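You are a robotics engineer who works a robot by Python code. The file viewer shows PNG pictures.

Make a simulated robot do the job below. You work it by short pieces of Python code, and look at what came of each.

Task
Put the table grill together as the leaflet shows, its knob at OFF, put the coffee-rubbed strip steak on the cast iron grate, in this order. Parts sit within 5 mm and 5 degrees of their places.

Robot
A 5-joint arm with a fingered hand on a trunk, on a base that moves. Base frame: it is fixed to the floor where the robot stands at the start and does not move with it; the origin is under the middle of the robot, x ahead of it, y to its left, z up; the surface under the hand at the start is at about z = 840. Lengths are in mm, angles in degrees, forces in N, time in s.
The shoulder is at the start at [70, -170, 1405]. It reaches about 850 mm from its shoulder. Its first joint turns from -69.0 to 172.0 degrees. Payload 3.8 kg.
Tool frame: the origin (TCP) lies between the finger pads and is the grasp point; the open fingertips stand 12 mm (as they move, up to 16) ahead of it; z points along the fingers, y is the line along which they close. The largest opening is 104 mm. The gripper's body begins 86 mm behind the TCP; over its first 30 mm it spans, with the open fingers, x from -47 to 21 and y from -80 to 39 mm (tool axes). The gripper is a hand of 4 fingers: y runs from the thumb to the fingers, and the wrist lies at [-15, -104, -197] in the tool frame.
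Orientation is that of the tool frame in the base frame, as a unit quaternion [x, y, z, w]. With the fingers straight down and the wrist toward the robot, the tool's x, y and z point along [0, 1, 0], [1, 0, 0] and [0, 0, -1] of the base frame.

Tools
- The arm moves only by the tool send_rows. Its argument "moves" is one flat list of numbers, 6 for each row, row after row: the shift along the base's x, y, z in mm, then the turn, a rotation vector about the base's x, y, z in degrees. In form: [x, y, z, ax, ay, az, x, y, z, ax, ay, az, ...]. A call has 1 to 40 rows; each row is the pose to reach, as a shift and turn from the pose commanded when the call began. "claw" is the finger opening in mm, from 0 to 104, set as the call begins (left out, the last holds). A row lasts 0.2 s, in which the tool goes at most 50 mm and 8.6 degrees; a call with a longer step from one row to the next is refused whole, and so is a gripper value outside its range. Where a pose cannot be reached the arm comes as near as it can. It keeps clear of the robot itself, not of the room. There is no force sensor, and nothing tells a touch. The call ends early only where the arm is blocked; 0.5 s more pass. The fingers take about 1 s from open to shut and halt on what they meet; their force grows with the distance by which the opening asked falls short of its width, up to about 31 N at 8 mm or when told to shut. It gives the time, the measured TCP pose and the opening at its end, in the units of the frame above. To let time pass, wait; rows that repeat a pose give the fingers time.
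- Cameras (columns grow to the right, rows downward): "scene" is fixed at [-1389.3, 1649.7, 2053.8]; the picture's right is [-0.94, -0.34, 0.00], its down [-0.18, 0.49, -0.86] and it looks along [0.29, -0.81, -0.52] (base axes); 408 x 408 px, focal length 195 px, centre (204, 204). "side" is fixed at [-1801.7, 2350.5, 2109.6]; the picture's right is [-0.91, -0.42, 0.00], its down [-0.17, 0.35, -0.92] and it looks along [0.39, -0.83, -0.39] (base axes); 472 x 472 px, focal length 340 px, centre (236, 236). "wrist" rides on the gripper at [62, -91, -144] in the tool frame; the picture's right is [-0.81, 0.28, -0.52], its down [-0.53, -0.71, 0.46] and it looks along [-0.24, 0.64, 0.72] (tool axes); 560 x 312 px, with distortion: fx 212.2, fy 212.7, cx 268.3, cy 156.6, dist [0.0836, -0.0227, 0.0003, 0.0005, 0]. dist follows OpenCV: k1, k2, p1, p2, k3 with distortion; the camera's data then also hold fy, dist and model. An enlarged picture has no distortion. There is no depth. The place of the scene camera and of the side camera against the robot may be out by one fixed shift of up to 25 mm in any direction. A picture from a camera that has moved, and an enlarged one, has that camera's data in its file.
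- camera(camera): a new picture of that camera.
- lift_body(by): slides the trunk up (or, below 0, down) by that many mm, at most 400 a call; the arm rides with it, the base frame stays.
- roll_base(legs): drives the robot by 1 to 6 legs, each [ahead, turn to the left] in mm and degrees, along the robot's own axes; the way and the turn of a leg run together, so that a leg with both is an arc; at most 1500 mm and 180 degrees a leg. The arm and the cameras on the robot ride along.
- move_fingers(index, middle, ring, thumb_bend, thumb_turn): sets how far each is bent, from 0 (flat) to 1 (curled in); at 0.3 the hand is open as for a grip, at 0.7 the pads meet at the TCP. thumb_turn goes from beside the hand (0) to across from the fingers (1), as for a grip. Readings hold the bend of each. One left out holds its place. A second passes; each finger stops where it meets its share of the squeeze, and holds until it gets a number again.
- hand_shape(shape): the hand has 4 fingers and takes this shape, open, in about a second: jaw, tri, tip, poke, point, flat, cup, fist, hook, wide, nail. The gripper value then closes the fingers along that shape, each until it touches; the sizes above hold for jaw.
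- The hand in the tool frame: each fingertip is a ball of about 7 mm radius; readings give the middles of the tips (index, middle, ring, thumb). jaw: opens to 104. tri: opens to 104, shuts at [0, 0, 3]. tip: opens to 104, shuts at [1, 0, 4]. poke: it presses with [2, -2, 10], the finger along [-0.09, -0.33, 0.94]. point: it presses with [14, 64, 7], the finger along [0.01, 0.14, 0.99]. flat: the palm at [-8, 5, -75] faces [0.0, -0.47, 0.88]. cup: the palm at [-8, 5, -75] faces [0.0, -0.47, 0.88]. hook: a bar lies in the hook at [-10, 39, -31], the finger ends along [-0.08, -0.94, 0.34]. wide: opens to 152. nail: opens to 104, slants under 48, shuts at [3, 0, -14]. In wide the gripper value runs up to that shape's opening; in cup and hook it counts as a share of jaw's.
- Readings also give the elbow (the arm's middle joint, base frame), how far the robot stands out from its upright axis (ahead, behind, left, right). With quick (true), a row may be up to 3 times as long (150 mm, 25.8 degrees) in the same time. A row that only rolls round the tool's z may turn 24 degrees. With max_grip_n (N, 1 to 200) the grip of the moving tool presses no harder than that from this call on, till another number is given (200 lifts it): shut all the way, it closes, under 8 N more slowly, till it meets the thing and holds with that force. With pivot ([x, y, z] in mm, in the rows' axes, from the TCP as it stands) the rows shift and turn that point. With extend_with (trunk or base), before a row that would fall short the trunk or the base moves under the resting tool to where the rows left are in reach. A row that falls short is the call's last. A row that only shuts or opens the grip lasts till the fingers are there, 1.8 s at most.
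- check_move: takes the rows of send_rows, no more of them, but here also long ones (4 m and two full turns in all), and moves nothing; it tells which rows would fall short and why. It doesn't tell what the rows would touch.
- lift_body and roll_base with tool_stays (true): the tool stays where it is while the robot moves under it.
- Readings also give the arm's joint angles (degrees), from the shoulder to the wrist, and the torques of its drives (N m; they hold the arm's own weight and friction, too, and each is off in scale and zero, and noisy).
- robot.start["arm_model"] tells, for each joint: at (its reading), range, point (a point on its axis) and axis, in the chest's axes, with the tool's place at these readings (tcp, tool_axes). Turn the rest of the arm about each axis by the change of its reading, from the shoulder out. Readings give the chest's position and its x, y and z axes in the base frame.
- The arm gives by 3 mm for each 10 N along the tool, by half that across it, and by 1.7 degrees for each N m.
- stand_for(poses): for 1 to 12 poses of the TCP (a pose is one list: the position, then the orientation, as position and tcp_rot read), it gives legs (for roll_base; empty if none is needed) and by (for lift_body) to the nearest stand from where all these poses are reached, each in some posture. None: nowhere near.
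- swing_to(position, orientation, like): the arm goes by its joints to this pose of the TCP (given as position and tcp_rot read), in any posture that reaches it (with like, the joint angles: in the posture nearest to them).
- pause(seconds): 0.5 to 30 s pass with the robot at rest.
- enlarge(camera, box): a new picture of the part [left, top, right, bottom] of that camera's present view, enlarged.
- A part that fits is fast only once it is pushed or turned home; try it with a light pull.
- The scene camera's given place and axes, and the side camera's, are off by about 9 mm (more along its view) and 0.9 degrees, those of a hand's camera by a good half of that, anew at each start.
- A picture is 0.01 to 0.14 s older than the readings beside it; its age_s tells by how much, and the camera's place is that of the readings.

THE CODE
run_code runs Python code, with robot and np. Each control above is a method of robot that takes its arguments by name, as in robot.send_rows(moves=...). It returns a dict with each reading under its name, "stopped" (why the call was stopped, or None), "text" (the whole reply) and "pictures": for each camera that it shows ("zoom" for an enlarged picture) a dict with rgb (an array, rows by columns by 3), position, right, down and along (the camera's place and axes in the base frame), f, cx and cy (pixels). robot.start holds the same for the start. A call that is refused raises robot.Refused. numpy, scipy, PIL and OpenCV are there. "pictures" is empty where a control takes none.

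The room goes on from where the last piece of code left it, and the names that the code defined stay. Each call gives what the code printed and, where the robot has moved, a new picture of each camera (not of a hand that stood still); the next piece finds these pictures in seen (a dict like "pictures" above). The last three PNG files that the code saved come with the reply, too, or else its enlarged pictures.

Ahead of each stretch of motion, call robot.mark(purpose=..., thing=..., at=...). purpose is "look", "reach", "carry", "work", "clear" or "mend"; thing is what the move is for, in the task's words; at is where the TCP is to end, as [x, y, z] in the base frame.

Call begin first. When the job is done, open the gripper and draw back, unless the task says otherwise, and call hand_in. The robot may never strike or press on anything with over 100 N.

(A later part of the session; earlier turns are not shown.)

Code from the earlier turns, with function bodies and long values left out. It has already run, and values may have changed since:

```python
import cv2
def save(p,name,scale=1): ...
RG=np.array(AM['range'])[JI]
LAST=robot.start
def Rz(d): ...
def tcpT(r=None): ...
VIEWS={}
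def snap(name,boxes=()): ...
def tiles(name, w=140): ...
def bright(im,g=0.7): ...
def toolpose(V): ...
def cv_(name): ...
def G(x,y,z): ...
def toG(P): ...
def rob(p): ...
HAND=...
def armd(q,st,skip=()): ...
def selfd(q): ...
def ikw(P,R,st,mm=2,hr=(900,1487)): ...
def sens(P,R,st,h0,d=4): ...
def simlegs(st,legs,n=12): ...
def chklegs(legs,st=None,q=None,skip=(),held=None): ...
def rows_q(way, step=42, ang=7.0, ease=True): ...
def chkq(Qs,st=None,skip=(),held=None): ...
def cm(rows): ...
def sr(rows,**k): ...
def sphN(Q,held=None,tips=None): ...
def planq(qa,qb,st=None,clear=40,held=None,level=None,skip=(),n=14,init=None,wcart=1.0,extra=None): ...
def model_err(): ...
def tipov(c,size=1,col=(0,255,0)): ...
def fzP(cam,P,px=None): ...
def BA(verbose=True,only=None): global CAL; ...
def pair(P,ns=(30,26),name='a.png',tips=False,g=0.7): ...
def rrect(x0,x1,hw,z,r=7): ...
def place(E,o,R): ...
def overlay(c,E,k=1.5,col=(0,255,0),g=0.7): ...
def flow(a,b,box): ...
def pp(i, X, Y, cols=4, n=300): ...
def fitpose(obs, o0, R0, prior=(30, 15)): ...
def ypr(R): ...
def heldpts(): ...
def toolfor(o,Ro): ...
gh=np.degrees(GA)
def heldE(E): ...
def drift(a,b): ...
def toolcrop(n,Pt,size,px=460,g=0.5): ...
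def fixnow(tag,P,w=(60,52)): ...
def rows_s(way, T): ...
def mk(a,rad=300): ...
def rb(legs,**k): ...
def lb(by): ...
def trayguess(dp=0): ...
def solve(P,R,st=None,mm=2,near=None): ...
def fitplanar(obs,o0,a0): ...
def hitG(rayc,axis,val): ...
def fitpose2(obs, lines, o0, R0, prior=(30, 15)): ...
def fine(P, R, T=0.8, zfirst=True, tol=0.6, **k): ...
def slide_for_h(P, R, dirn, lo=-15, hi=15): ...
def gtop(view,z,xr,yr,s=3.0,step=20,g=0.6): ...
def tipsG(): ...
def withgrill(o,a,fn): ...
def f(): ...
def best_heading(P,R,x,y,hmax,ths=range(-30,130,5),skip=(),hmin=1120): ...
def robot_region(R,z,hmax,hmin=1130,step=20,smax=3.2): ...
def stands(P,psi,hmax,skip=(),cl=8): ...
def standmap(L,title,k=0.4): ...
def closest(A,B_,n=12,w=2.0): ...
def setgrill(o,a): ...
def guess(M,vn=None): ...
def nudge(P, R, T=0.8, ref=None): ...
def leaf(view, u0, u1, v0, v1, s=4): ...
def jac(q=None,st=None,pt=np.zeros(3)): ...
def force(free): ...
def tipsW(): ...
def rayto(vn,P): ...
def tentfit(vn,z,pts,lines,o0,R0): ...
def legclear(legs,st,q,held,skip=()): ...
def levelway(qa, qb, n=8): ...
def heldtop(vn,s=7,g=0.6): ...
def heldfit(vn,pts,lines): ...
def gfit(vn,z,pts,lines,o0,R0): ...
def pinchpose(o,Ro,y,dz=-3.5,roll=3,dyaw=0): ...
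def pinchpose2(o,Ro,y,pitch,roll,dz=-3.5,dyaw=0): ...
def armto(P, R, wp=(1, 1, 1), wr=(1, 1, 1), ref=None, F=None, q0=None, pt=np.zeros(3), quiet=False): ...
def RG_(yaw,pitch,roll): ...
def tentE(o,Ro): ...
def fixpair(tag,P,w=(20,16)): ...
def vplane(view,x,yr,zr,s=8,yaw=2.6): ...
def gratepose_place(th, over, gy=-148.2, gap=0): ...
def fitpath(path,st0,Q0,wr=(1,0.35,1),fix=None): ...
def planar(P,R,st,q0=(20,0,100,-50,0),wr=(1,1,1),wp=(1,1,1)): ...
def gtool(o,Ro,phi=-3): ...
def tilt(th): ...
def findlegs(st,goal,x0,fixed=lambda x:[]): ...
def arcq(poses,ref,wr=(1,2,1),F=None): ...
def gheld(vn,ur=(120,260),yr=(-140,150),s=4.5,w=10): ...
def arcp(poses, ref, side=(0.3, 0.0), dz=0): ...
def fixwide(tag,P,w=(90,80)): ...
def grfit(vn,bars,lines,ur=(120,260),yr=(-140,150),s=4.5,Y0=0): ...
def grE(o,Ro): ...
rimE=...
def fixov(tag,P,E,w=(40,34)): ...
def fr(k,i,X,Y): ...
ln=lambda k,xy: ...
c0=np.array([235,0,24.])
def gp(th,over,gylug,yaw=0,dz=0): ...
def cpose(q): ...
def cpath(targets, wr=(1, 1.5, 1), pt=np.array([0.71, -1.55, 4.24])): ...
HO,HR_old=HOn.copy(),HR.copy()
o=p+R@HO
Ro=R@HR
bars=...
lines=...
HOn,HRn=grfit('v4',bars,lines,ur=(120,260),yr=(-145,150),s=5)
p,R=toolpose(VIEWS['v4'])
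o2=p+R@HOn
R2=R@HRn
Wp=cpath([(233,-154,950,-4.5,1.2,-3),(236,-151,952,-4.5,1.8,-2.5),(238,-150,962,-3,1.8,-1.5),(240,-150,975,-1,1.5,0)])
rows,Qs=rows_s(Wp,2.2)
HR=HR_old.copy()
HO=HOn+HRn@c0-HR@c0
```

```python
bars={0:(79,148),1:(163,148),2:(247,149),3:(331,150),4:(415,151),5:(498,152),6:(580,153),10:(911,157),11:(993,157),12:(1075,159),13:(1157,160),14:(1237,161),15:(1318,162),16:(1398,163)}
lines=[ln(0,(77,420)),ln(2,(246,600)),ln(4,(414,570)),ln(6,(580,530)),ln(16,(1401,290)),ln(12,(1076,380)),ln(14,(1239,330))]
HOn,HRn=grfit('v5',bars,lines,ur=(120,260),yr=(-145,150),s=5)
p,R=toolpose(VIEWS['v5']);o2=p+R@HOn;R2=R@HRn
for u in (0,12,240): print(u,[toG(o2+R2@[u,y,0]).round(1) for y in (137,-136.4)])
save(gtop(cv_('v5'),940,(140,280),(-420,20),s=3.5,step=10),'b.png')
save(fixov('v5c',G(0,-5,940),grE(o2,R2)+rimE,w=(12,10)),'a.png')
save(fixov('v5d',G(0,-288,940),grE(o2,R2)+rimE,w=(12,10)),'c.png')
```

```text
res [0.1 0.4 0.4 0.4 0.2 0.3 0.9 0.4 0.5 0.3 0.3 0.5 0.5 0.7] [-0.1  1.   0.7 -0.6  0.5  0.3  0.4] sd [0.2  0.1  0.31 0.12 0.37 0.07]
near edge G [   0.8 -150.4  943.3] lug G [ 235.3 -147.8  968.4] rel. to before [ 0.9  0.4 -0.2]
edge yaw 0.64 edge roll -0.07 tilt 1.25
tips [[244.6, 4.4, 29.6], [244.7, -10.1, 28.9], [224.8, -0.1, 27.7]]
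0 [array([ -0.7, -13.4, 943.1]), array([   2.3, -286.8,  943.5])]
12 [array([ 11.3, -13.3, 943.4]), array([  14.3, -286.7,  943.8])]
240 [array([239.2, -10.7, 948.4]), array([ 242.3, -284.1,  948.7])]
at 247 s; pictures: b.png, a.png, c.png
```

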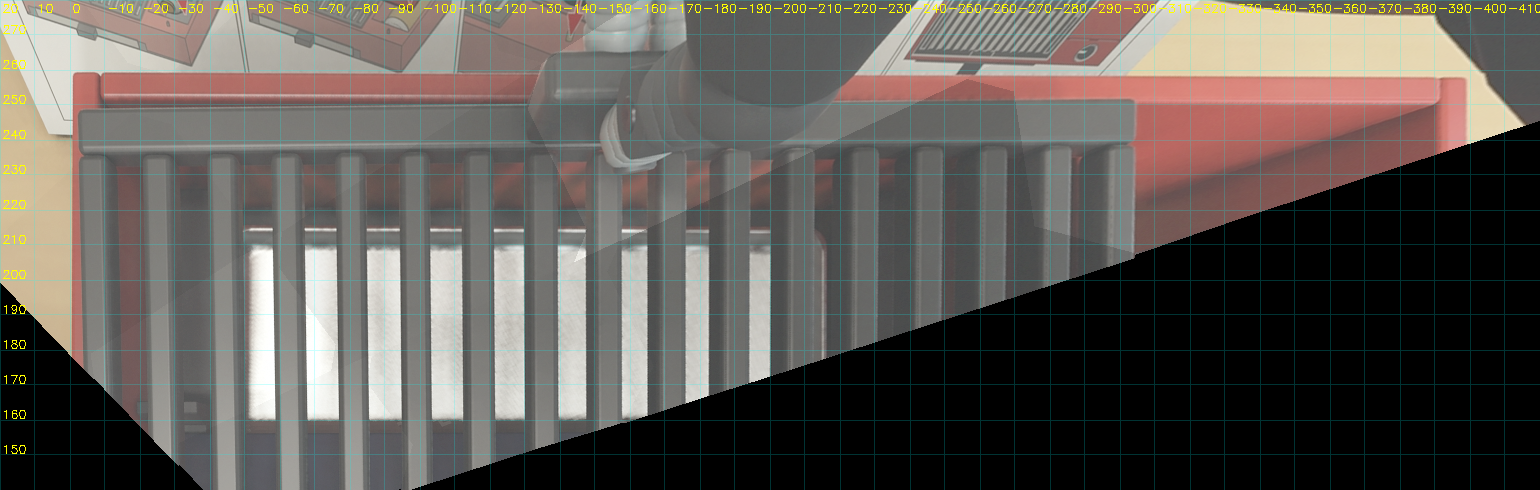

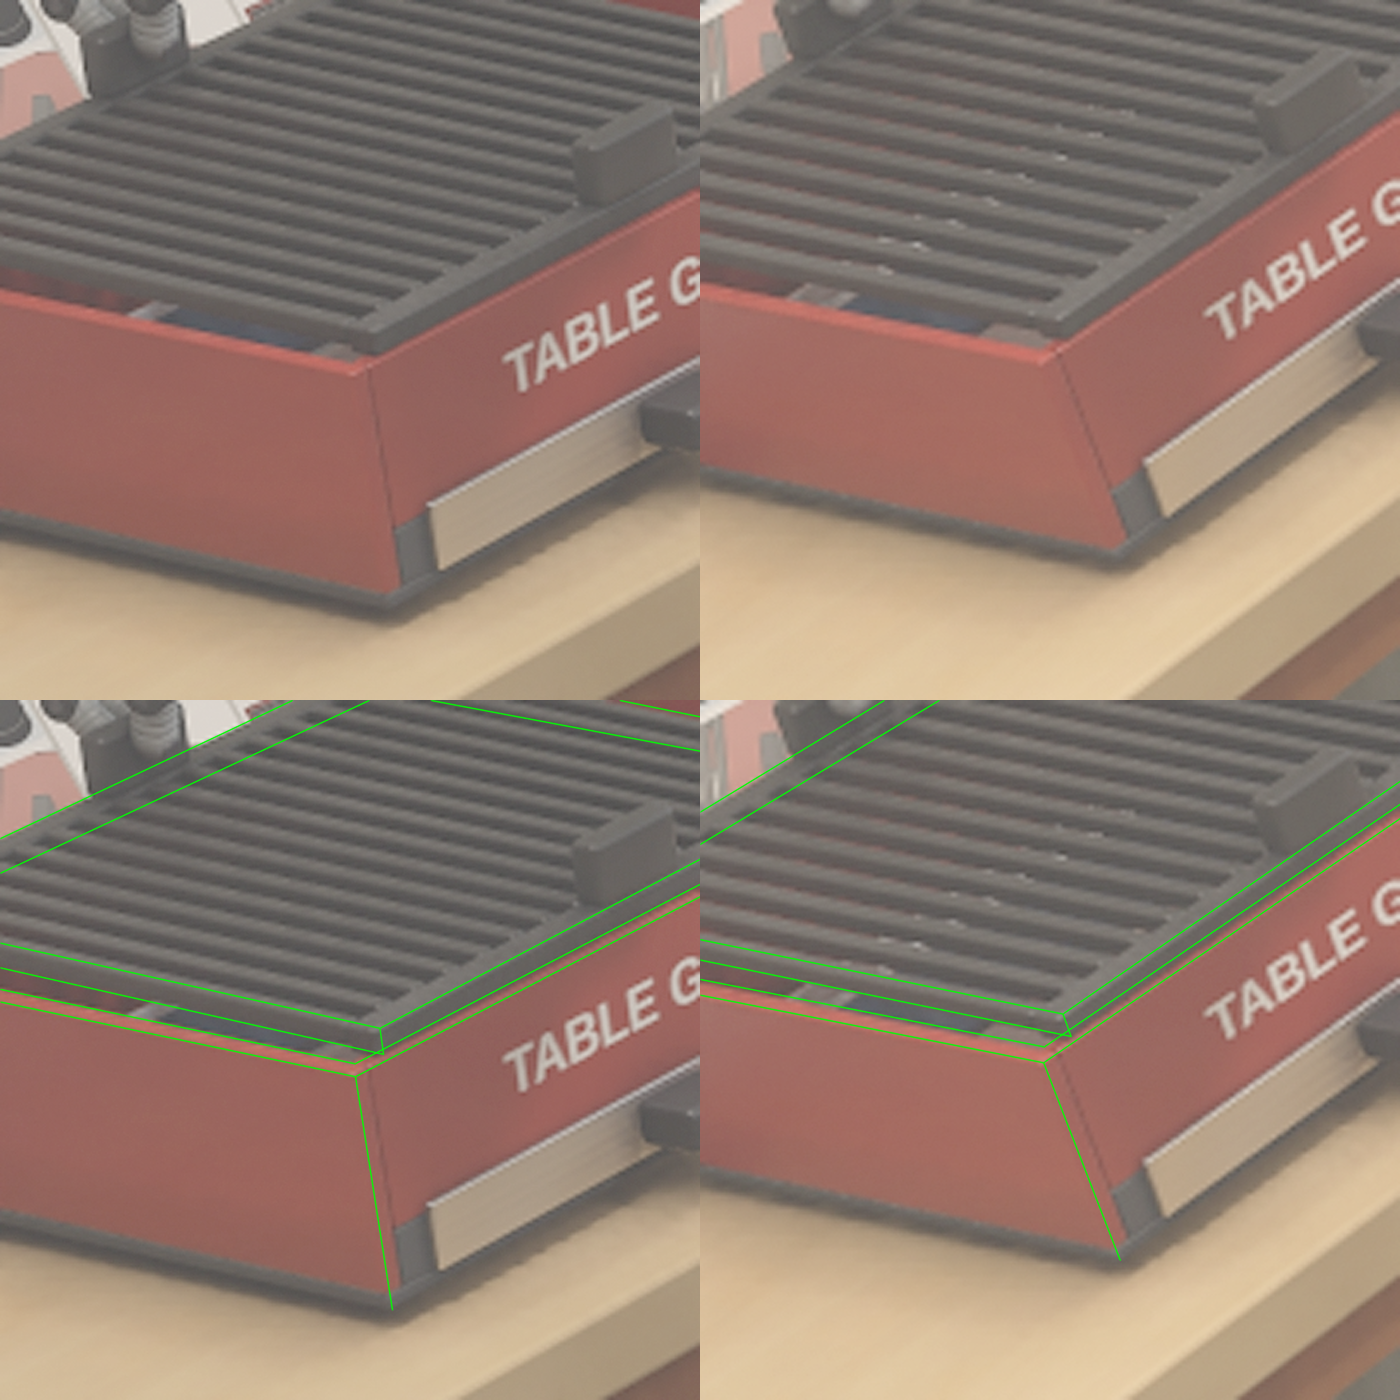

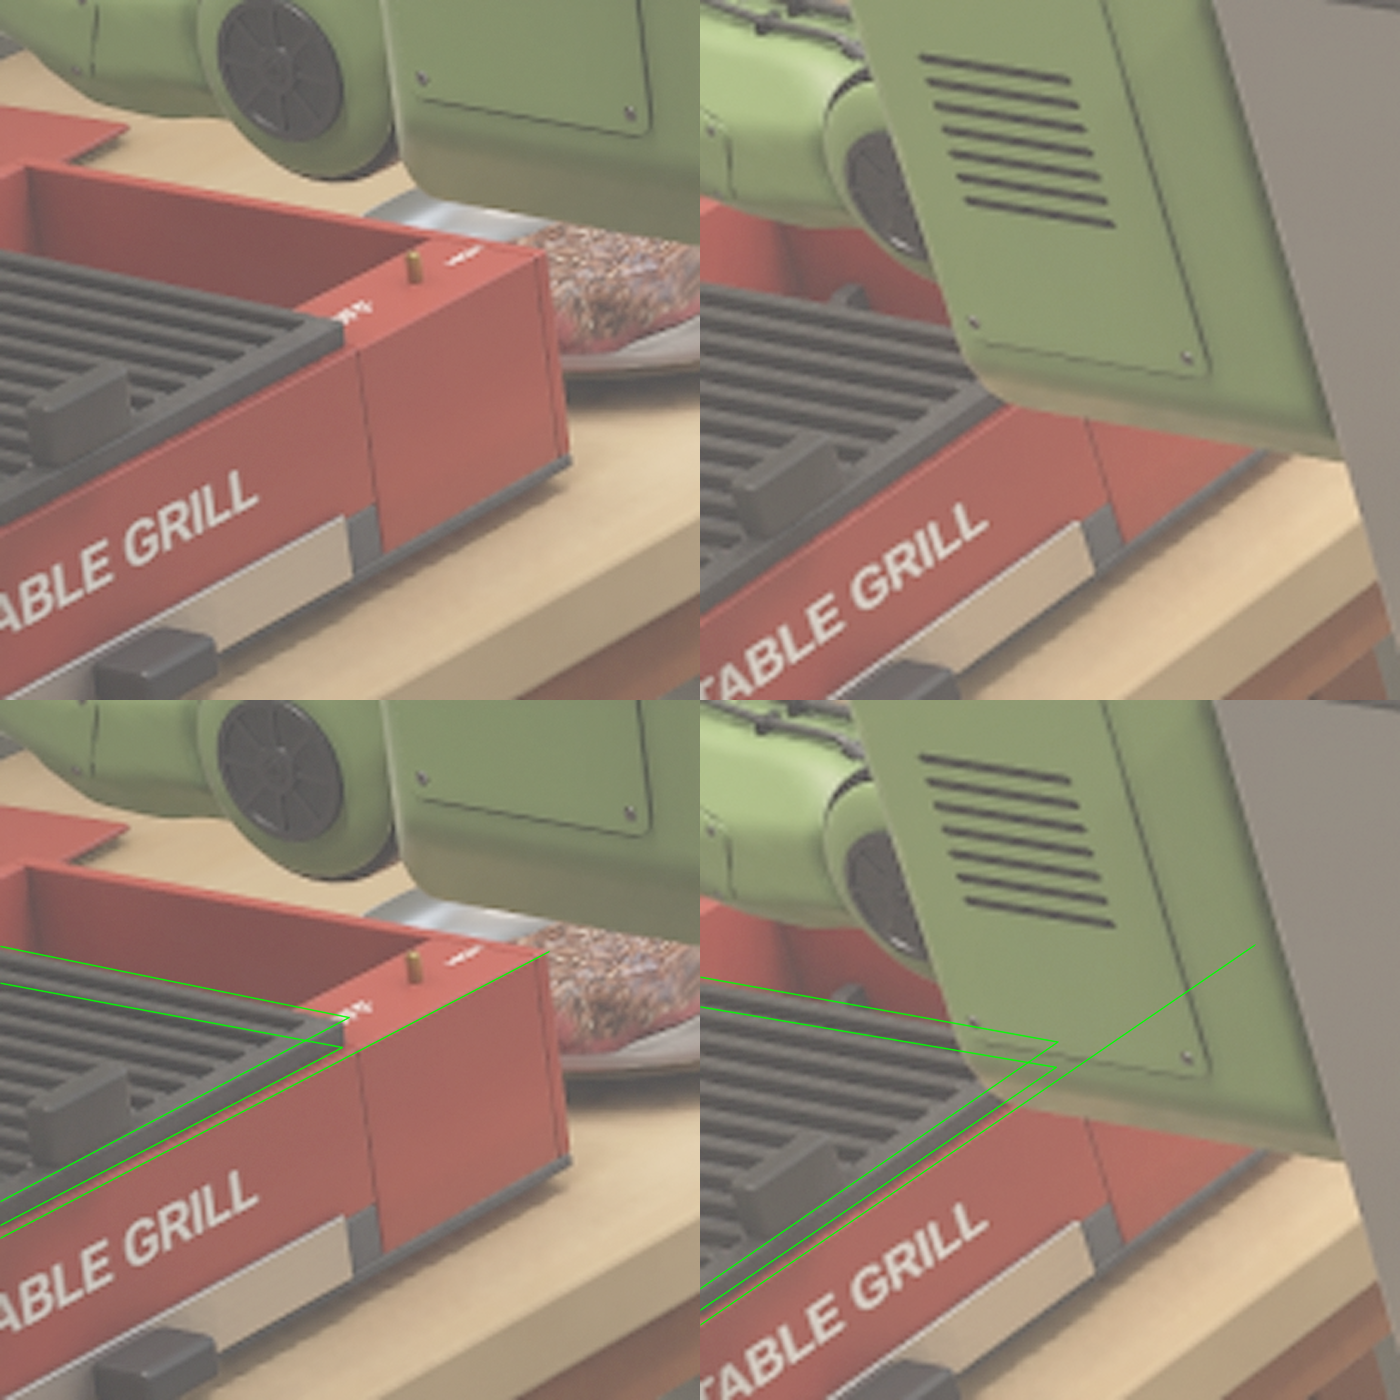

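```python
HO,HR=HOn.copy(),HRn.copy()
Wp=cpath([(244,-150.2,974.5,-0.5,0.2,0),(249,-150.4,973,0,0.0,0)],wr=(0.3,1.5,1.5))
rows,Qs=rows_s(Wp,1.4);print(rows.round(1))
robot.mark(purpose="carry",thing="grate",at=[548,358,978])
sr(rows);QC=Qs[-1].copy();print(LAST['fingertips'])
snap('v6');tiles('v6')
save(gheld('v6',ur=(120,260),yr=(-145,150),s=5),'a.png')
save(fixwide('v6b',G(60,-150,940),w=(44,38)),'b.png')
save(gtop(cv_('v6'),940,(140,280),(-420,20),s=3.5,step=10),'c.png')
```

```text
[ 47.6   0.1  57.4 -68.6  -0.9] [ 0.   0.  -0.  -0.6  0.  -0. ]
[ 48.3   0.2  55.6 -66.9  -0.6] [ 0.   0.  -0.  -0.5  0.  -0. ]
[[ 0.2 -0.  -0.   0.  -0.  -0. ]
 [ 1.4 -0.  -0.1  0.2 -0.2 -0.3]
 [ 3.5 -0.1 -0.4  0.4 -0.4 -0.6]
 [ 5.8 -0.1 -0.9  0.5 -0.7 -0.8]
 [ 7.7 -0.2 -1.5  0.5 -0.9 -0.8]
 [ 8.7 -0.1 -1.9  0.6 -1.  -0.8]
 [ 8.9 -0.1 -2.   0.6 -1.  -0.8]]
{'stopped': None, 'time_s': 248.9, 'position': [548.8, 358.0, 978.4], 'width': 2.9, 'joint angles': [48.5, 0.2, 0.0, 55.5, 0.0, -67.0, -0.5], 'robot x, y, heading': [-188.0, 489.0, 1.5], 'chest position': [-186.1, 490.5, 1340.9], 'joint torques': [24.6, -2.89, 1.5, 8.33, -0.13, 1.23, 0.08]}
[[11.7, 3.6, 2.4], [-9.8, 3.3, 2.5], [-24.8, -4.2, -65.2], [2.1, -17.0, 3.8]]
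at 249 s; pictures: scene, wrist, side, a.png, b.png, c.png
```

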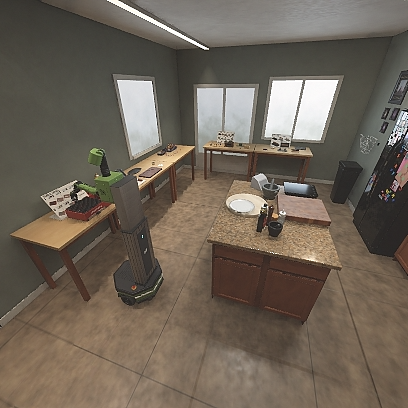

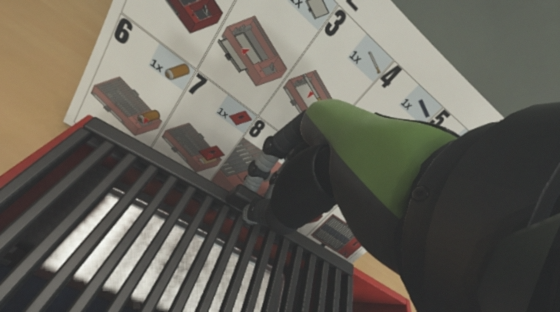

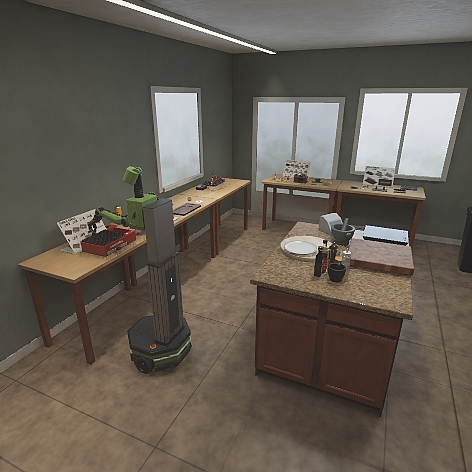

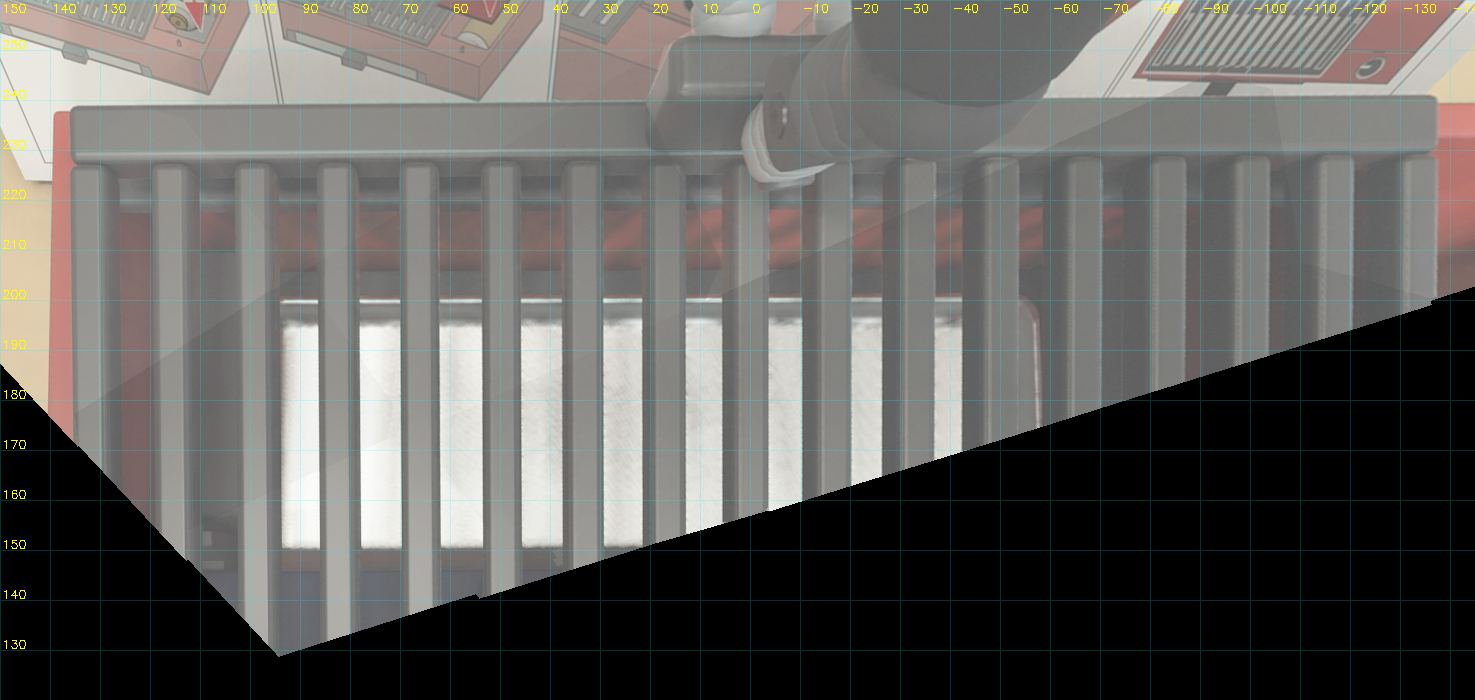

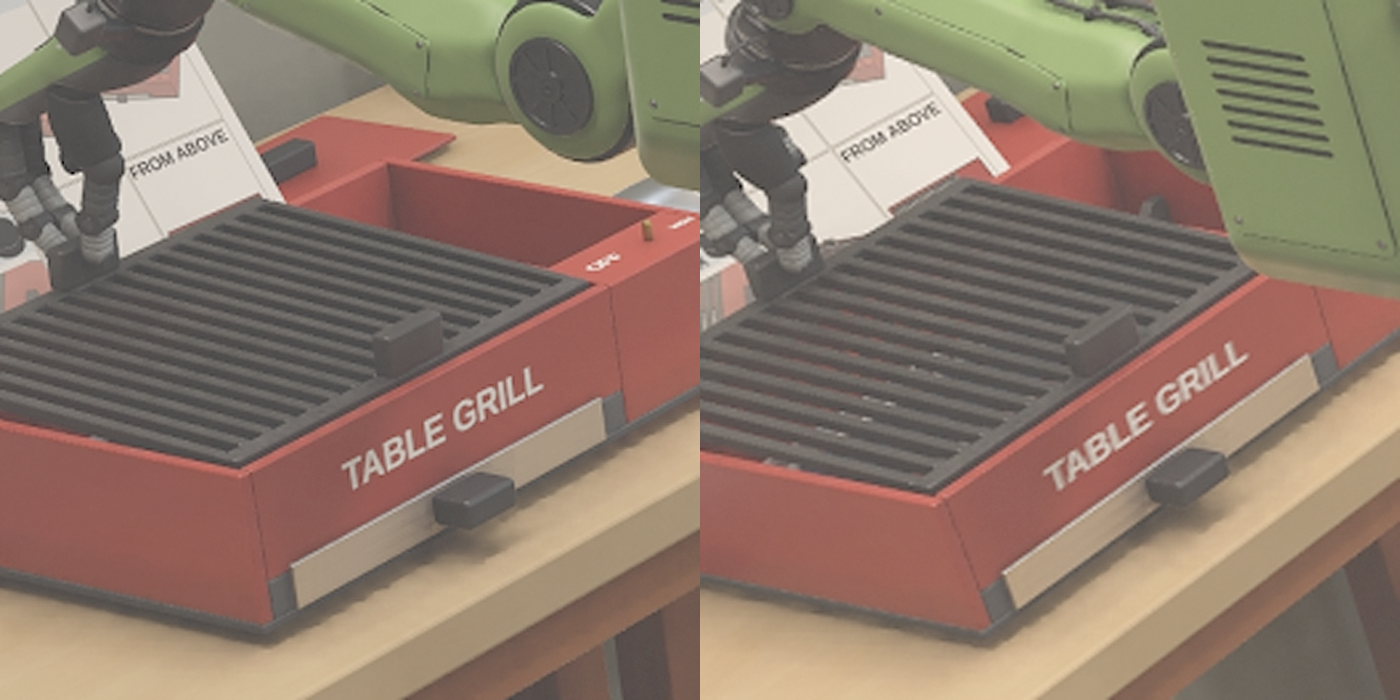

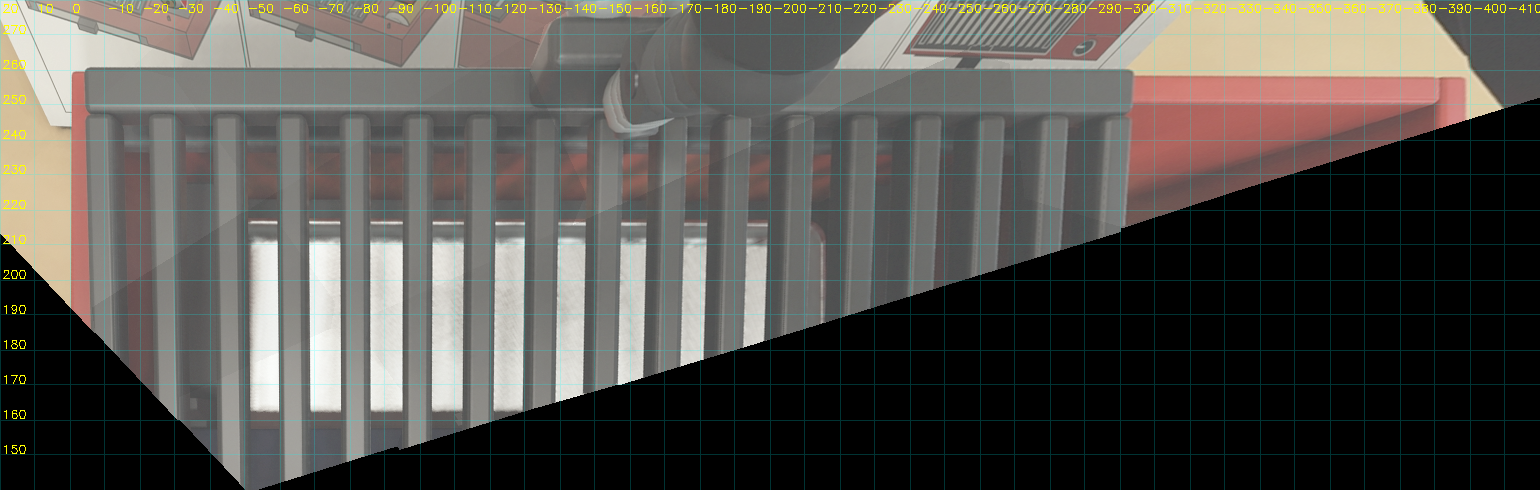

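```python
bars={0:(91,165),1:(173,164),2:(255,163),3:(337,163),4:(420,162),5:(502,162),6:(584,161),11:(1001,158),12:(1085,157),13:(1169,156),14:(1253,156),15:(1337,155),16:(1421,155)}
lines=[ln(0,(91,420)),ln(2,(258,600)),ln(4,(422,570)),ln(6,(586,530)),ln(16,(1418,290)),ln(12,(1084,380)),ln(14,(1251,330))]
HOn,HRn=grfit('v6',bars,lines,ur=(120,260),yr=(-145,150),s=5)
p,R=toolpose(VIEWS['v6']);o2=p+R@HOn;R2=R@HRn
for u in (0,12,240): print(u,[toG(o2+R2@[u,y,0]).round(1) for y in (137,-136.4)])
save(fixov('v6c',G(0,-5,940),grE(o2,R2)+rimE,w=(12,10)),'a.png')
save(fixov('v6d',G(250,-5,940),grE(o2,R2)+rimE,w=(12,10)),'c.png')
```

```text
res [0.7 0.5 0.4 0.1 0.2 0.3 0.6 0.1 0.1 0.3 0.3 0.4 0.4] [-1.   0.4  0.3 -0.3 -0.5  0.1 -0. ] sd [0.21 0.11 0.31 0.12 0.39 0.07]
near edge G [  12.3 -148.9  933.2] lug G [ 245.8 -149.2  966.6] rel. to before [-0.4 -0.7  0.3]
edge yaw -0.06 edge roll 0.13 tilt 3.28
tips [[244.8, 9.8, 28.6], [244.5, -11.7, 28.8], [224.1, 0.2, 28.5]]
0 [array([ 12.4, -11.9, 933.5]), array([  12.2, -285.3,  932.9])]
12 [array([ 24.4, -11.9, 934.2]), array([  24.1, -285.3,  933.6])]
240 [array([252. , -12.2, 947.3]), array([ 251.8, -285.6,  946.6])]
at 249 s; pictures: a.png, c.png
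```

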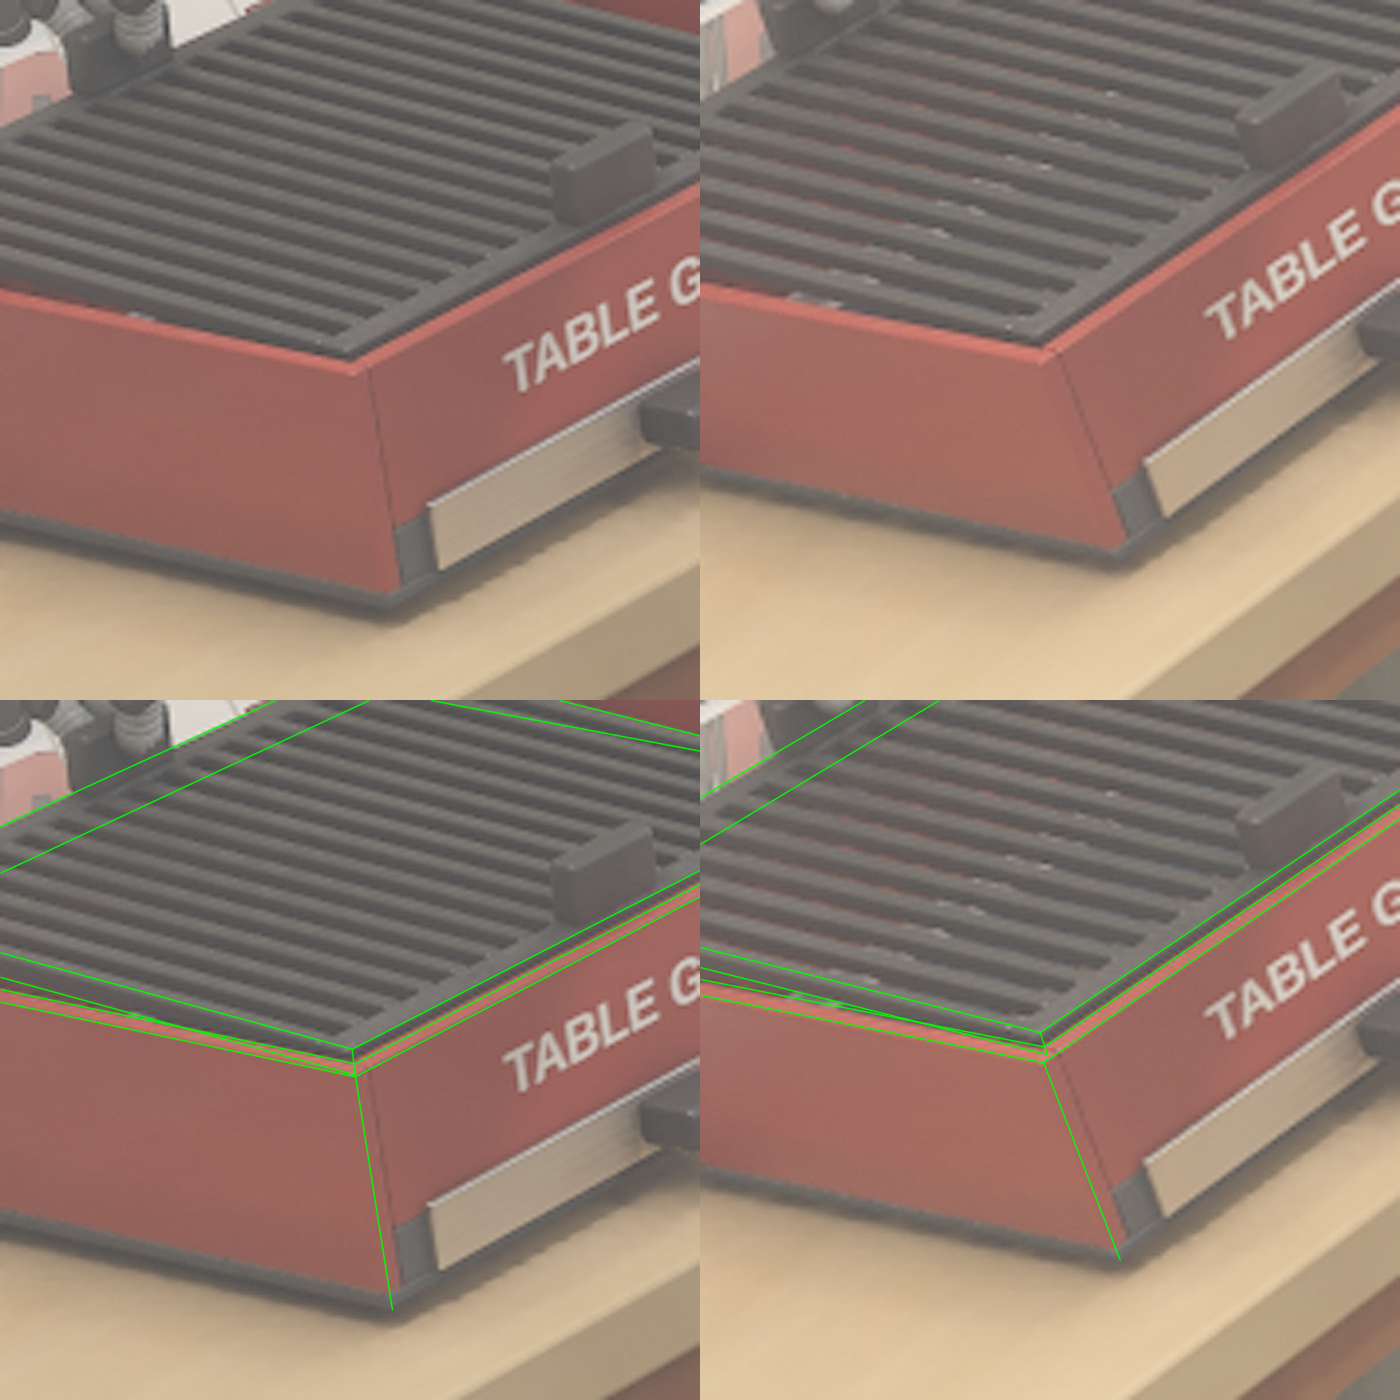

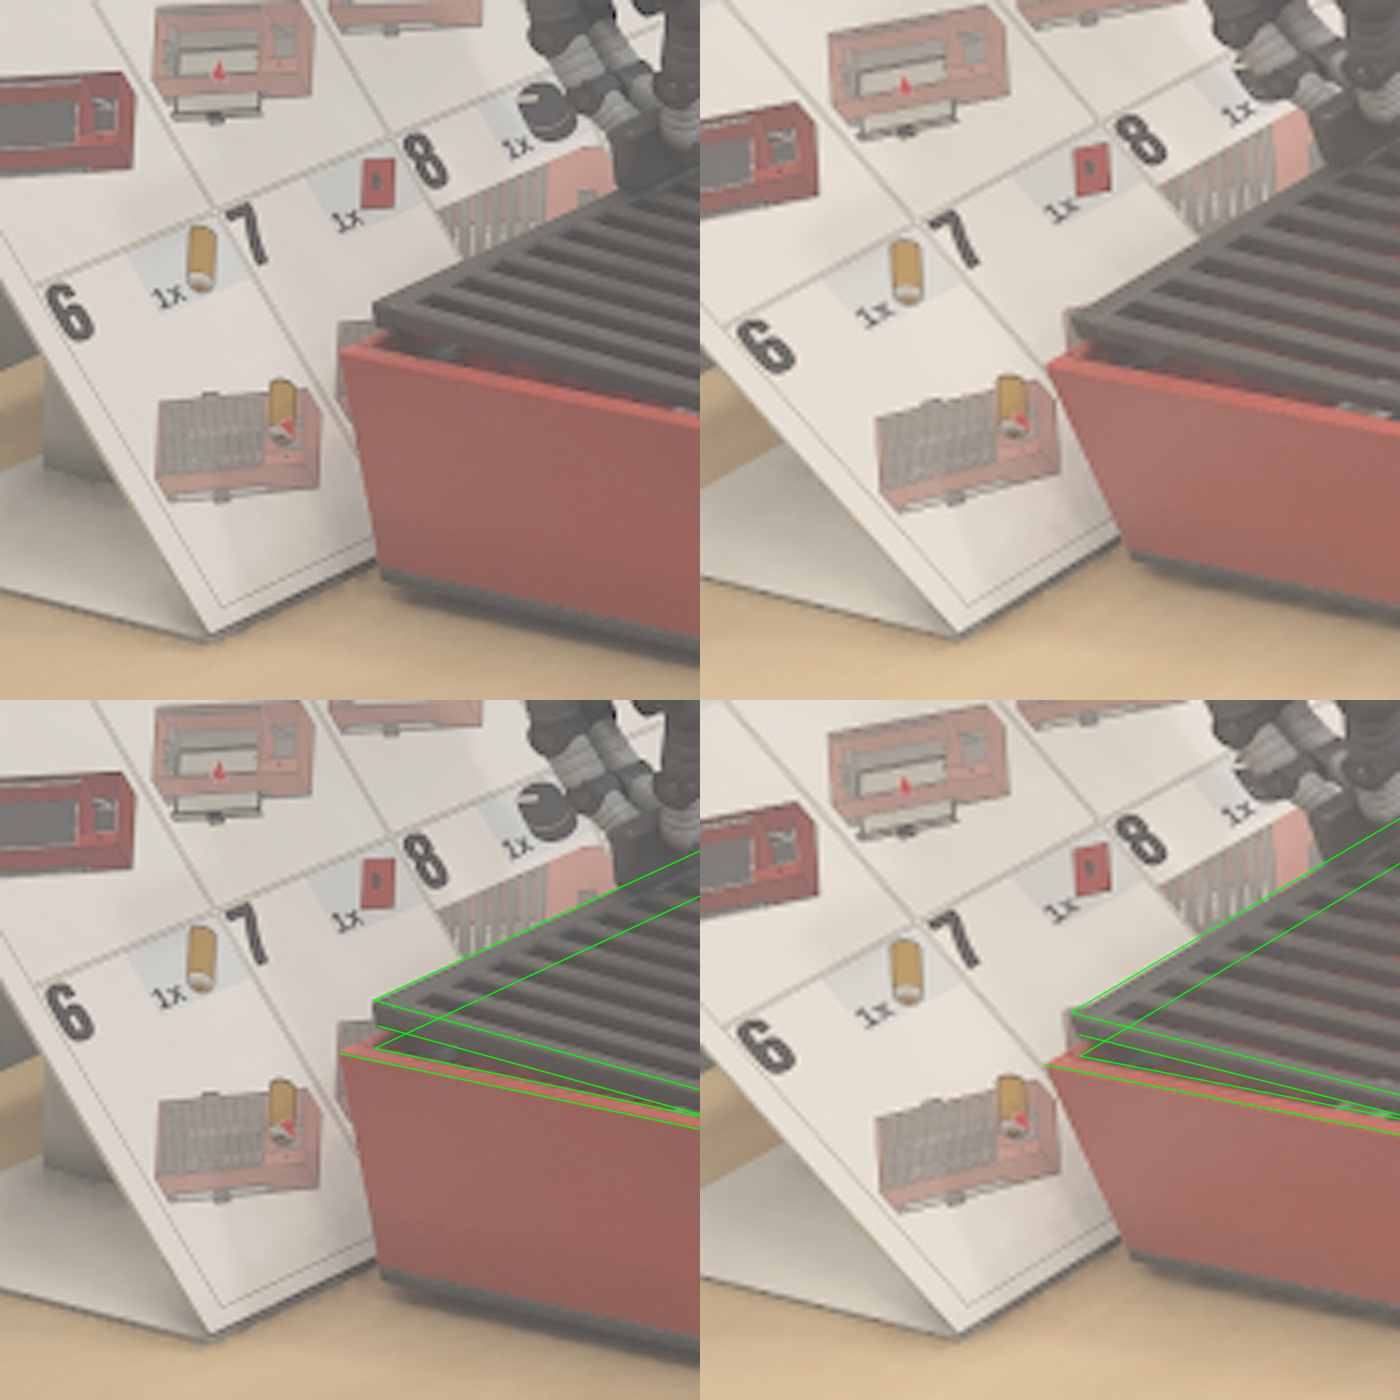

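```python
HO,HR=HOn.copy(),HRn.copy()
Wp=cpath([(245,-150.2,970.5,-0.3,0,0),(245.3,-150.1,963,-1.8,0,0),(246,-150.1,953,-3,0,0)],wr=(0.3,1.5,1.5))
rows,Qs=rows_s(Wp,1.8);print(rows.round(1))
robot.mark(purpose="carry",thing="grate",at=[545,358,960])
sr(rows);QC=Qs[-1].copy();print(LAST['fingertips'])
snap('v7');tiles('v7')
save(gheld('v7',ur=(120,260),yr=(-145,150),s=5),'a.png')
save(fixwide('v7b',G(120,-150,940),w=(48,42)),'b.png')
save(gtop(cv_('v7'),940,(140,280),(-420,20),s=3.5,step=10),'c.png')
```

```text
[ 47.5   0.1  56.7 -67.6  -0.6] [ 0.   0.  -0.  -0.5  0.  -0. ]
[ 48.7   0.1  53.3 -66.9  -0.6] [ 0.   0.  -0.  -0.5  0.  -0. ]
[ 49.8   0.1  49.5 -65.4  -0.6] [ 0.   0.  -0.  -0.4  0.  -0. ]
[[ -0.4   0.   -0.2   0.    0.   -0. ]
 [ -2.6   0.   -1.5   0.    0.2  -0. ]
 [ -4.    0.1  -2.8   0.    0.4  -0. ]
 [ -3.7   0.1  -6.4  -0.    1.1  -0. ]
 [ -3.6   0.2 -11.3  -0.    2.   -0. ]
 [ -3.3   0.2 -15.4  -0.    2.5  -0. ]
 [ -3.    0.2 -18.3  -0.    2.8  -0. ]
 [ -2.8   0.2 -19.8  -0.    3.   -0. ]
 [ -2.8   0.2 -20.1  -0.1   3.   -0. ]]
{'stopped': None, 'time_s': 250.8, 'position': [545.7, 358.5, 963.0], 'width': 4.7, 'joint angles': [50.4, 0.0, 0.0, 49.4, 0.0, -65.7, -0.3], 'robot x, y, heading': [-188.1, 489.0, 1.5], 'chest position': [-187.9, 490.2, 1340.9], 'joint torques': [18.52, -1.67, 1.35, 4.93, -0.13, 0.68, 0.1]}
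[[6.0, 4.2, 1.8], [-10.0, 4.1, 0.8], [-24.8, -4.2, -65.2], [1.3, -16.7, 4.1]]
at 251 s; pictures: scene, wrist, side, a.png, b.png, c.png
```

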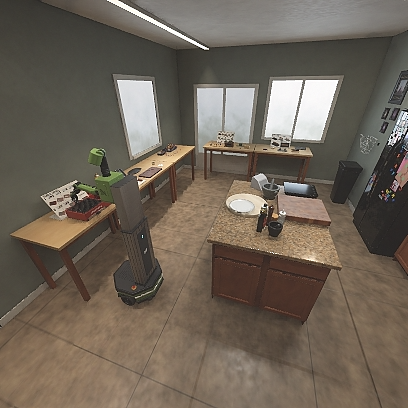

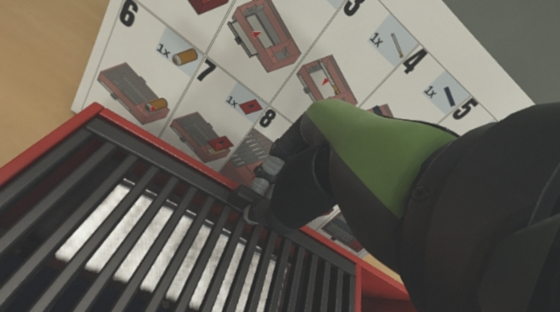

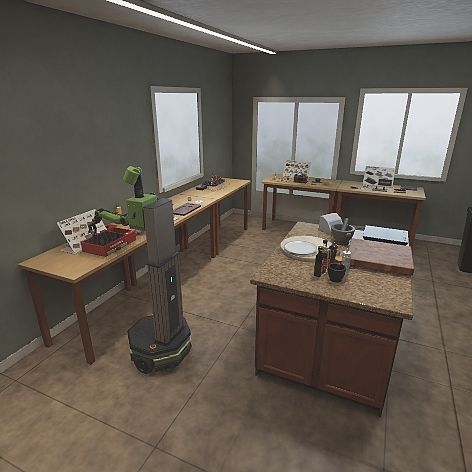

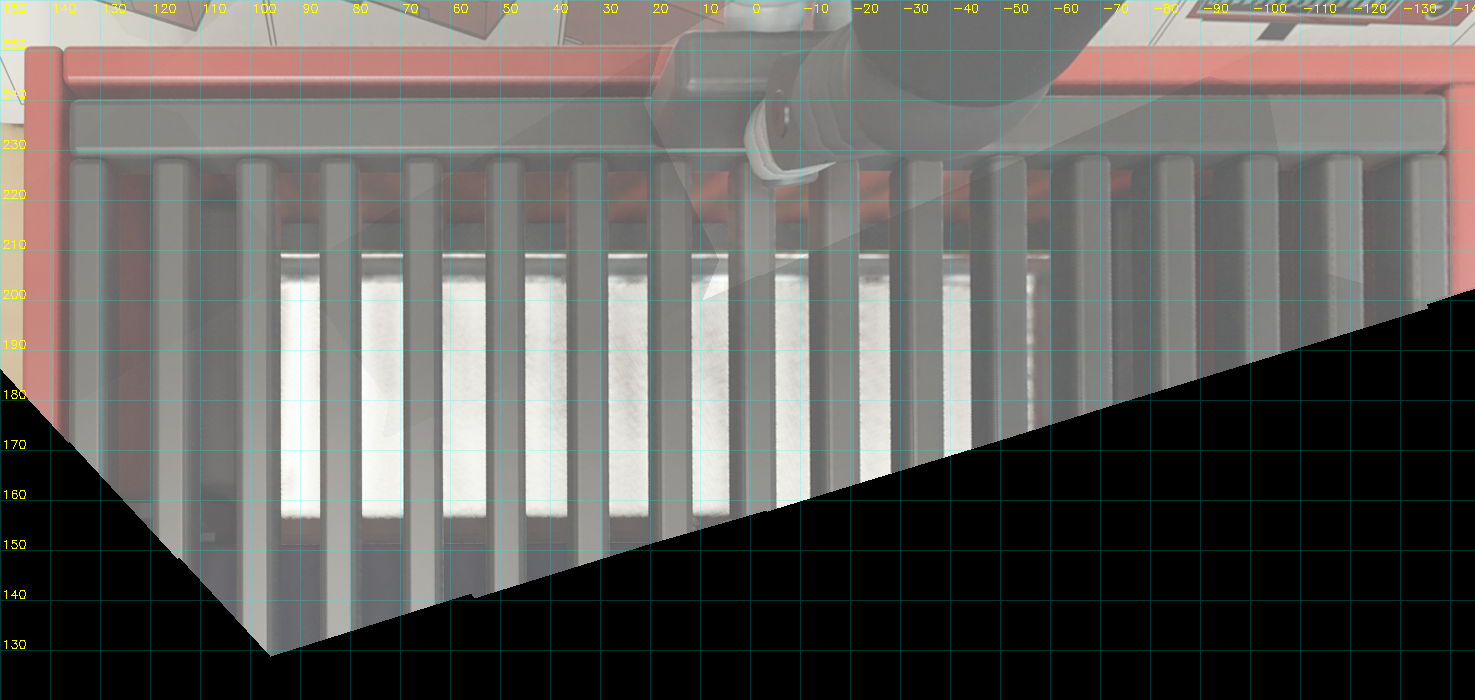

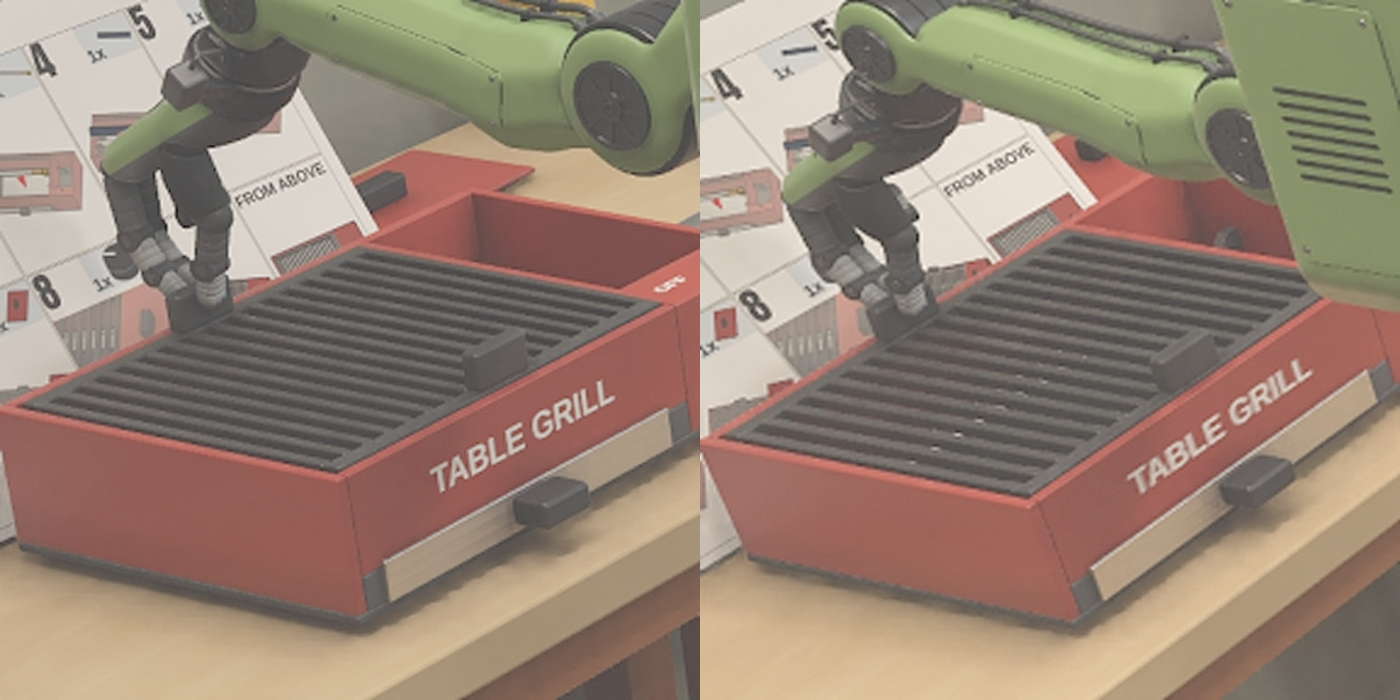

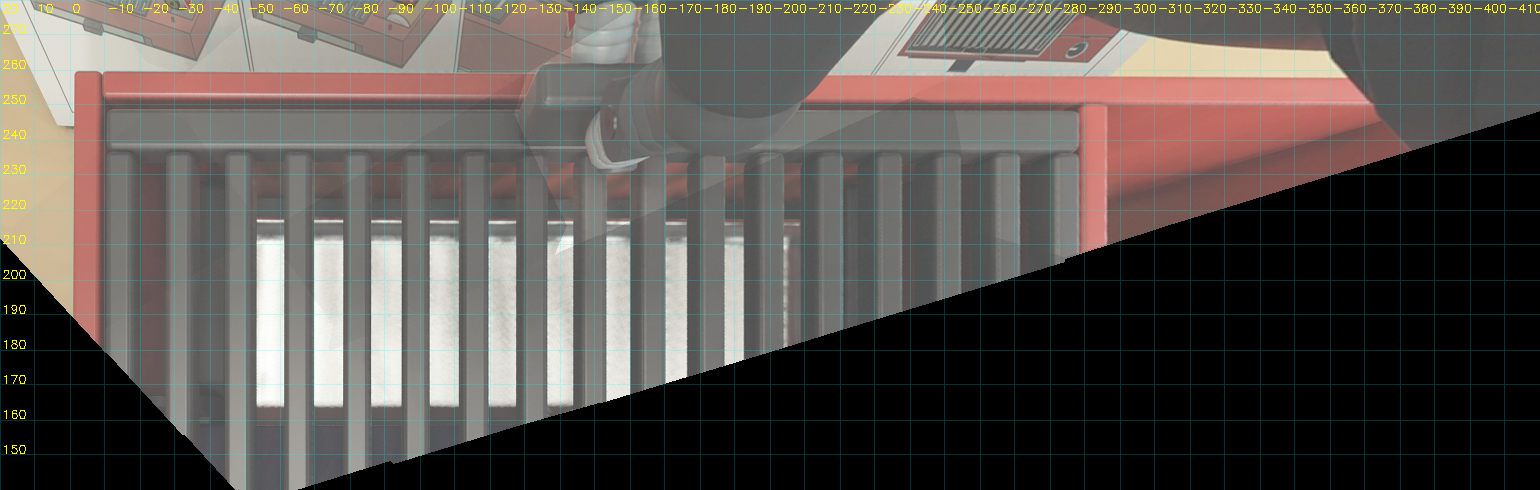

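```python
print(list(VIEWS))
v=cv_('v7')
save(np.vstack([cv2.resize(bright(leaf(cv_('v2'),0,420,150,303,s=3.6),0.8),None,fx=1,fy=1),bright(leaf(cv_('h2'),0,420,150,303,s=3.6),0.8)]),'a.png')
save(bright(cv2.resize(VIEWS['h3']['rgb'],None,fx=2.5,fy=2.5,interpolation=cv2.INTER_CUBIC),0.6),'b.png')
print(VIEWS['h3']['position'],len(VIEWS['h3'].get('tiles',[])))
print(HAND);print(RG)
```

```text
['w0', 'zw', 'v1', 'v1a', 'v1b', 'v2', 'v3', 'S0', 'C0', 'v4', 'v5', 'v6', 't', 'g0', 'g1', 'S1', 'C1', 'g2', 'S2', 'C2', 'g3', 'g4', 'g5', 'S5', 'C5', 'g6', 'g7', 'S7', 'C7', 'g8', 'S8', 'C8', 'g9', 'S9', 'C9', 'Sa', 'Ca', 'ga', 'Sb', 'Cb', 'gb', 'Sc', 'Cc', 'gc', 'Sd', 'Cd', 'Se', 'Ce', 'ge', 'gf', 'gg', 'Sg', 'Cg', 'gh', 'Sh', 'Ch', 'Si', 'Ci', 'h1', 'h2', 'Sj', 'Cj', 'h3', 'h4', 'b0', 'b1', 'Sk', 'Ck', 'b2', 'Sl', 'Cl', 'b3', 'b4', 'b5', 'b6', 'b7', 't0', 't1', 't2', 't3', 't4', 't5', 't6', 't7', 't8', 't9', 'u0', 'u1', 'u2', 'u3', 'u4', 'u5', 'u6', 'u7', 'u8', 'u9', 'v7', 'v8', 'v9', 'w1', 'w2', 'w3', 'w4', 'w5', 'Sm', 'Cm', 'Sm2', 'Cm2', 'w6', 'Sm3', 'Cm3', 'w7', 'Sm4', 'Cm4', 'w8', 'Sm5', 'Cm5', 'w9', 'x1', 'x2', 'Sm6', 'Cm6', 'x3', 'Sm7', 'Cm7', 'x4', 'y0', 'y1', 'y2', 'y3', 'y4', 'Sn0', 'Cn0', 'y5', 'Sn1', 'Cn1', 'y6', 'Sn2', 'Cn2', 'y7', 'Sn3', 'Cn3', 'tmpS0', 'tmpS1', 'tmpS2', 'tmpC0', 'tmpC1', 'tmpC2', 'Sn4', 'Cn4', 'Sv1', 'Cv1', 'Sv1b', 'Cv1b', 'Sv1c', 'Cv1c', 'Sv1d', 'Cv1d', 'Sv2b', 'Cv2b', 'Sv2c', 'Cv2c', 'Sv2d', 'Cv2d', 'Sv2e', 'Cv2e', 'Sv3b', 'Cv3b', 'Sv3e', 'Cv3e', 'Sv3c', 'Cv3c', 'Sv4b', 'Cv4b', 'Sv4e', 'Cv4e', 'Sv5b', 'Cv5b', 'Sv5e', 'Cv5e', 'Sv5c', 'Cv5c', 'Sv5d', 'Cv5d', 'Sv6b', 'Cv6b', 'Sv6c', 'Cv6c', 'Sv6d', 'Cv6d', 'Sv7b', 'Cv7b']
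[ 384.2  190.1 1121.5] 21
[[ -15. -104. -197.   48.]
 [ -15.  -71. -153.   42.]
 [  62.  -91. -148.   28.]
 [  35.  -80. -150.   25.]
 [ -12.  -30. -115.   42.]
 [ -25.    8.  -85.   30.]
 [   0.    8.  -85.   30.]
 [   0.  -38.  -75.   24.]
 [ -25.   30.  -55.   16.]
 [   5.   30.  -55.   16.]]
[[ -66.  170.]
 [ -23.  147.]
 [   2.  144.]
 [-115.  115.]
 [-172.  172.]]
at 251 s; pictures: a.png, b.png
```

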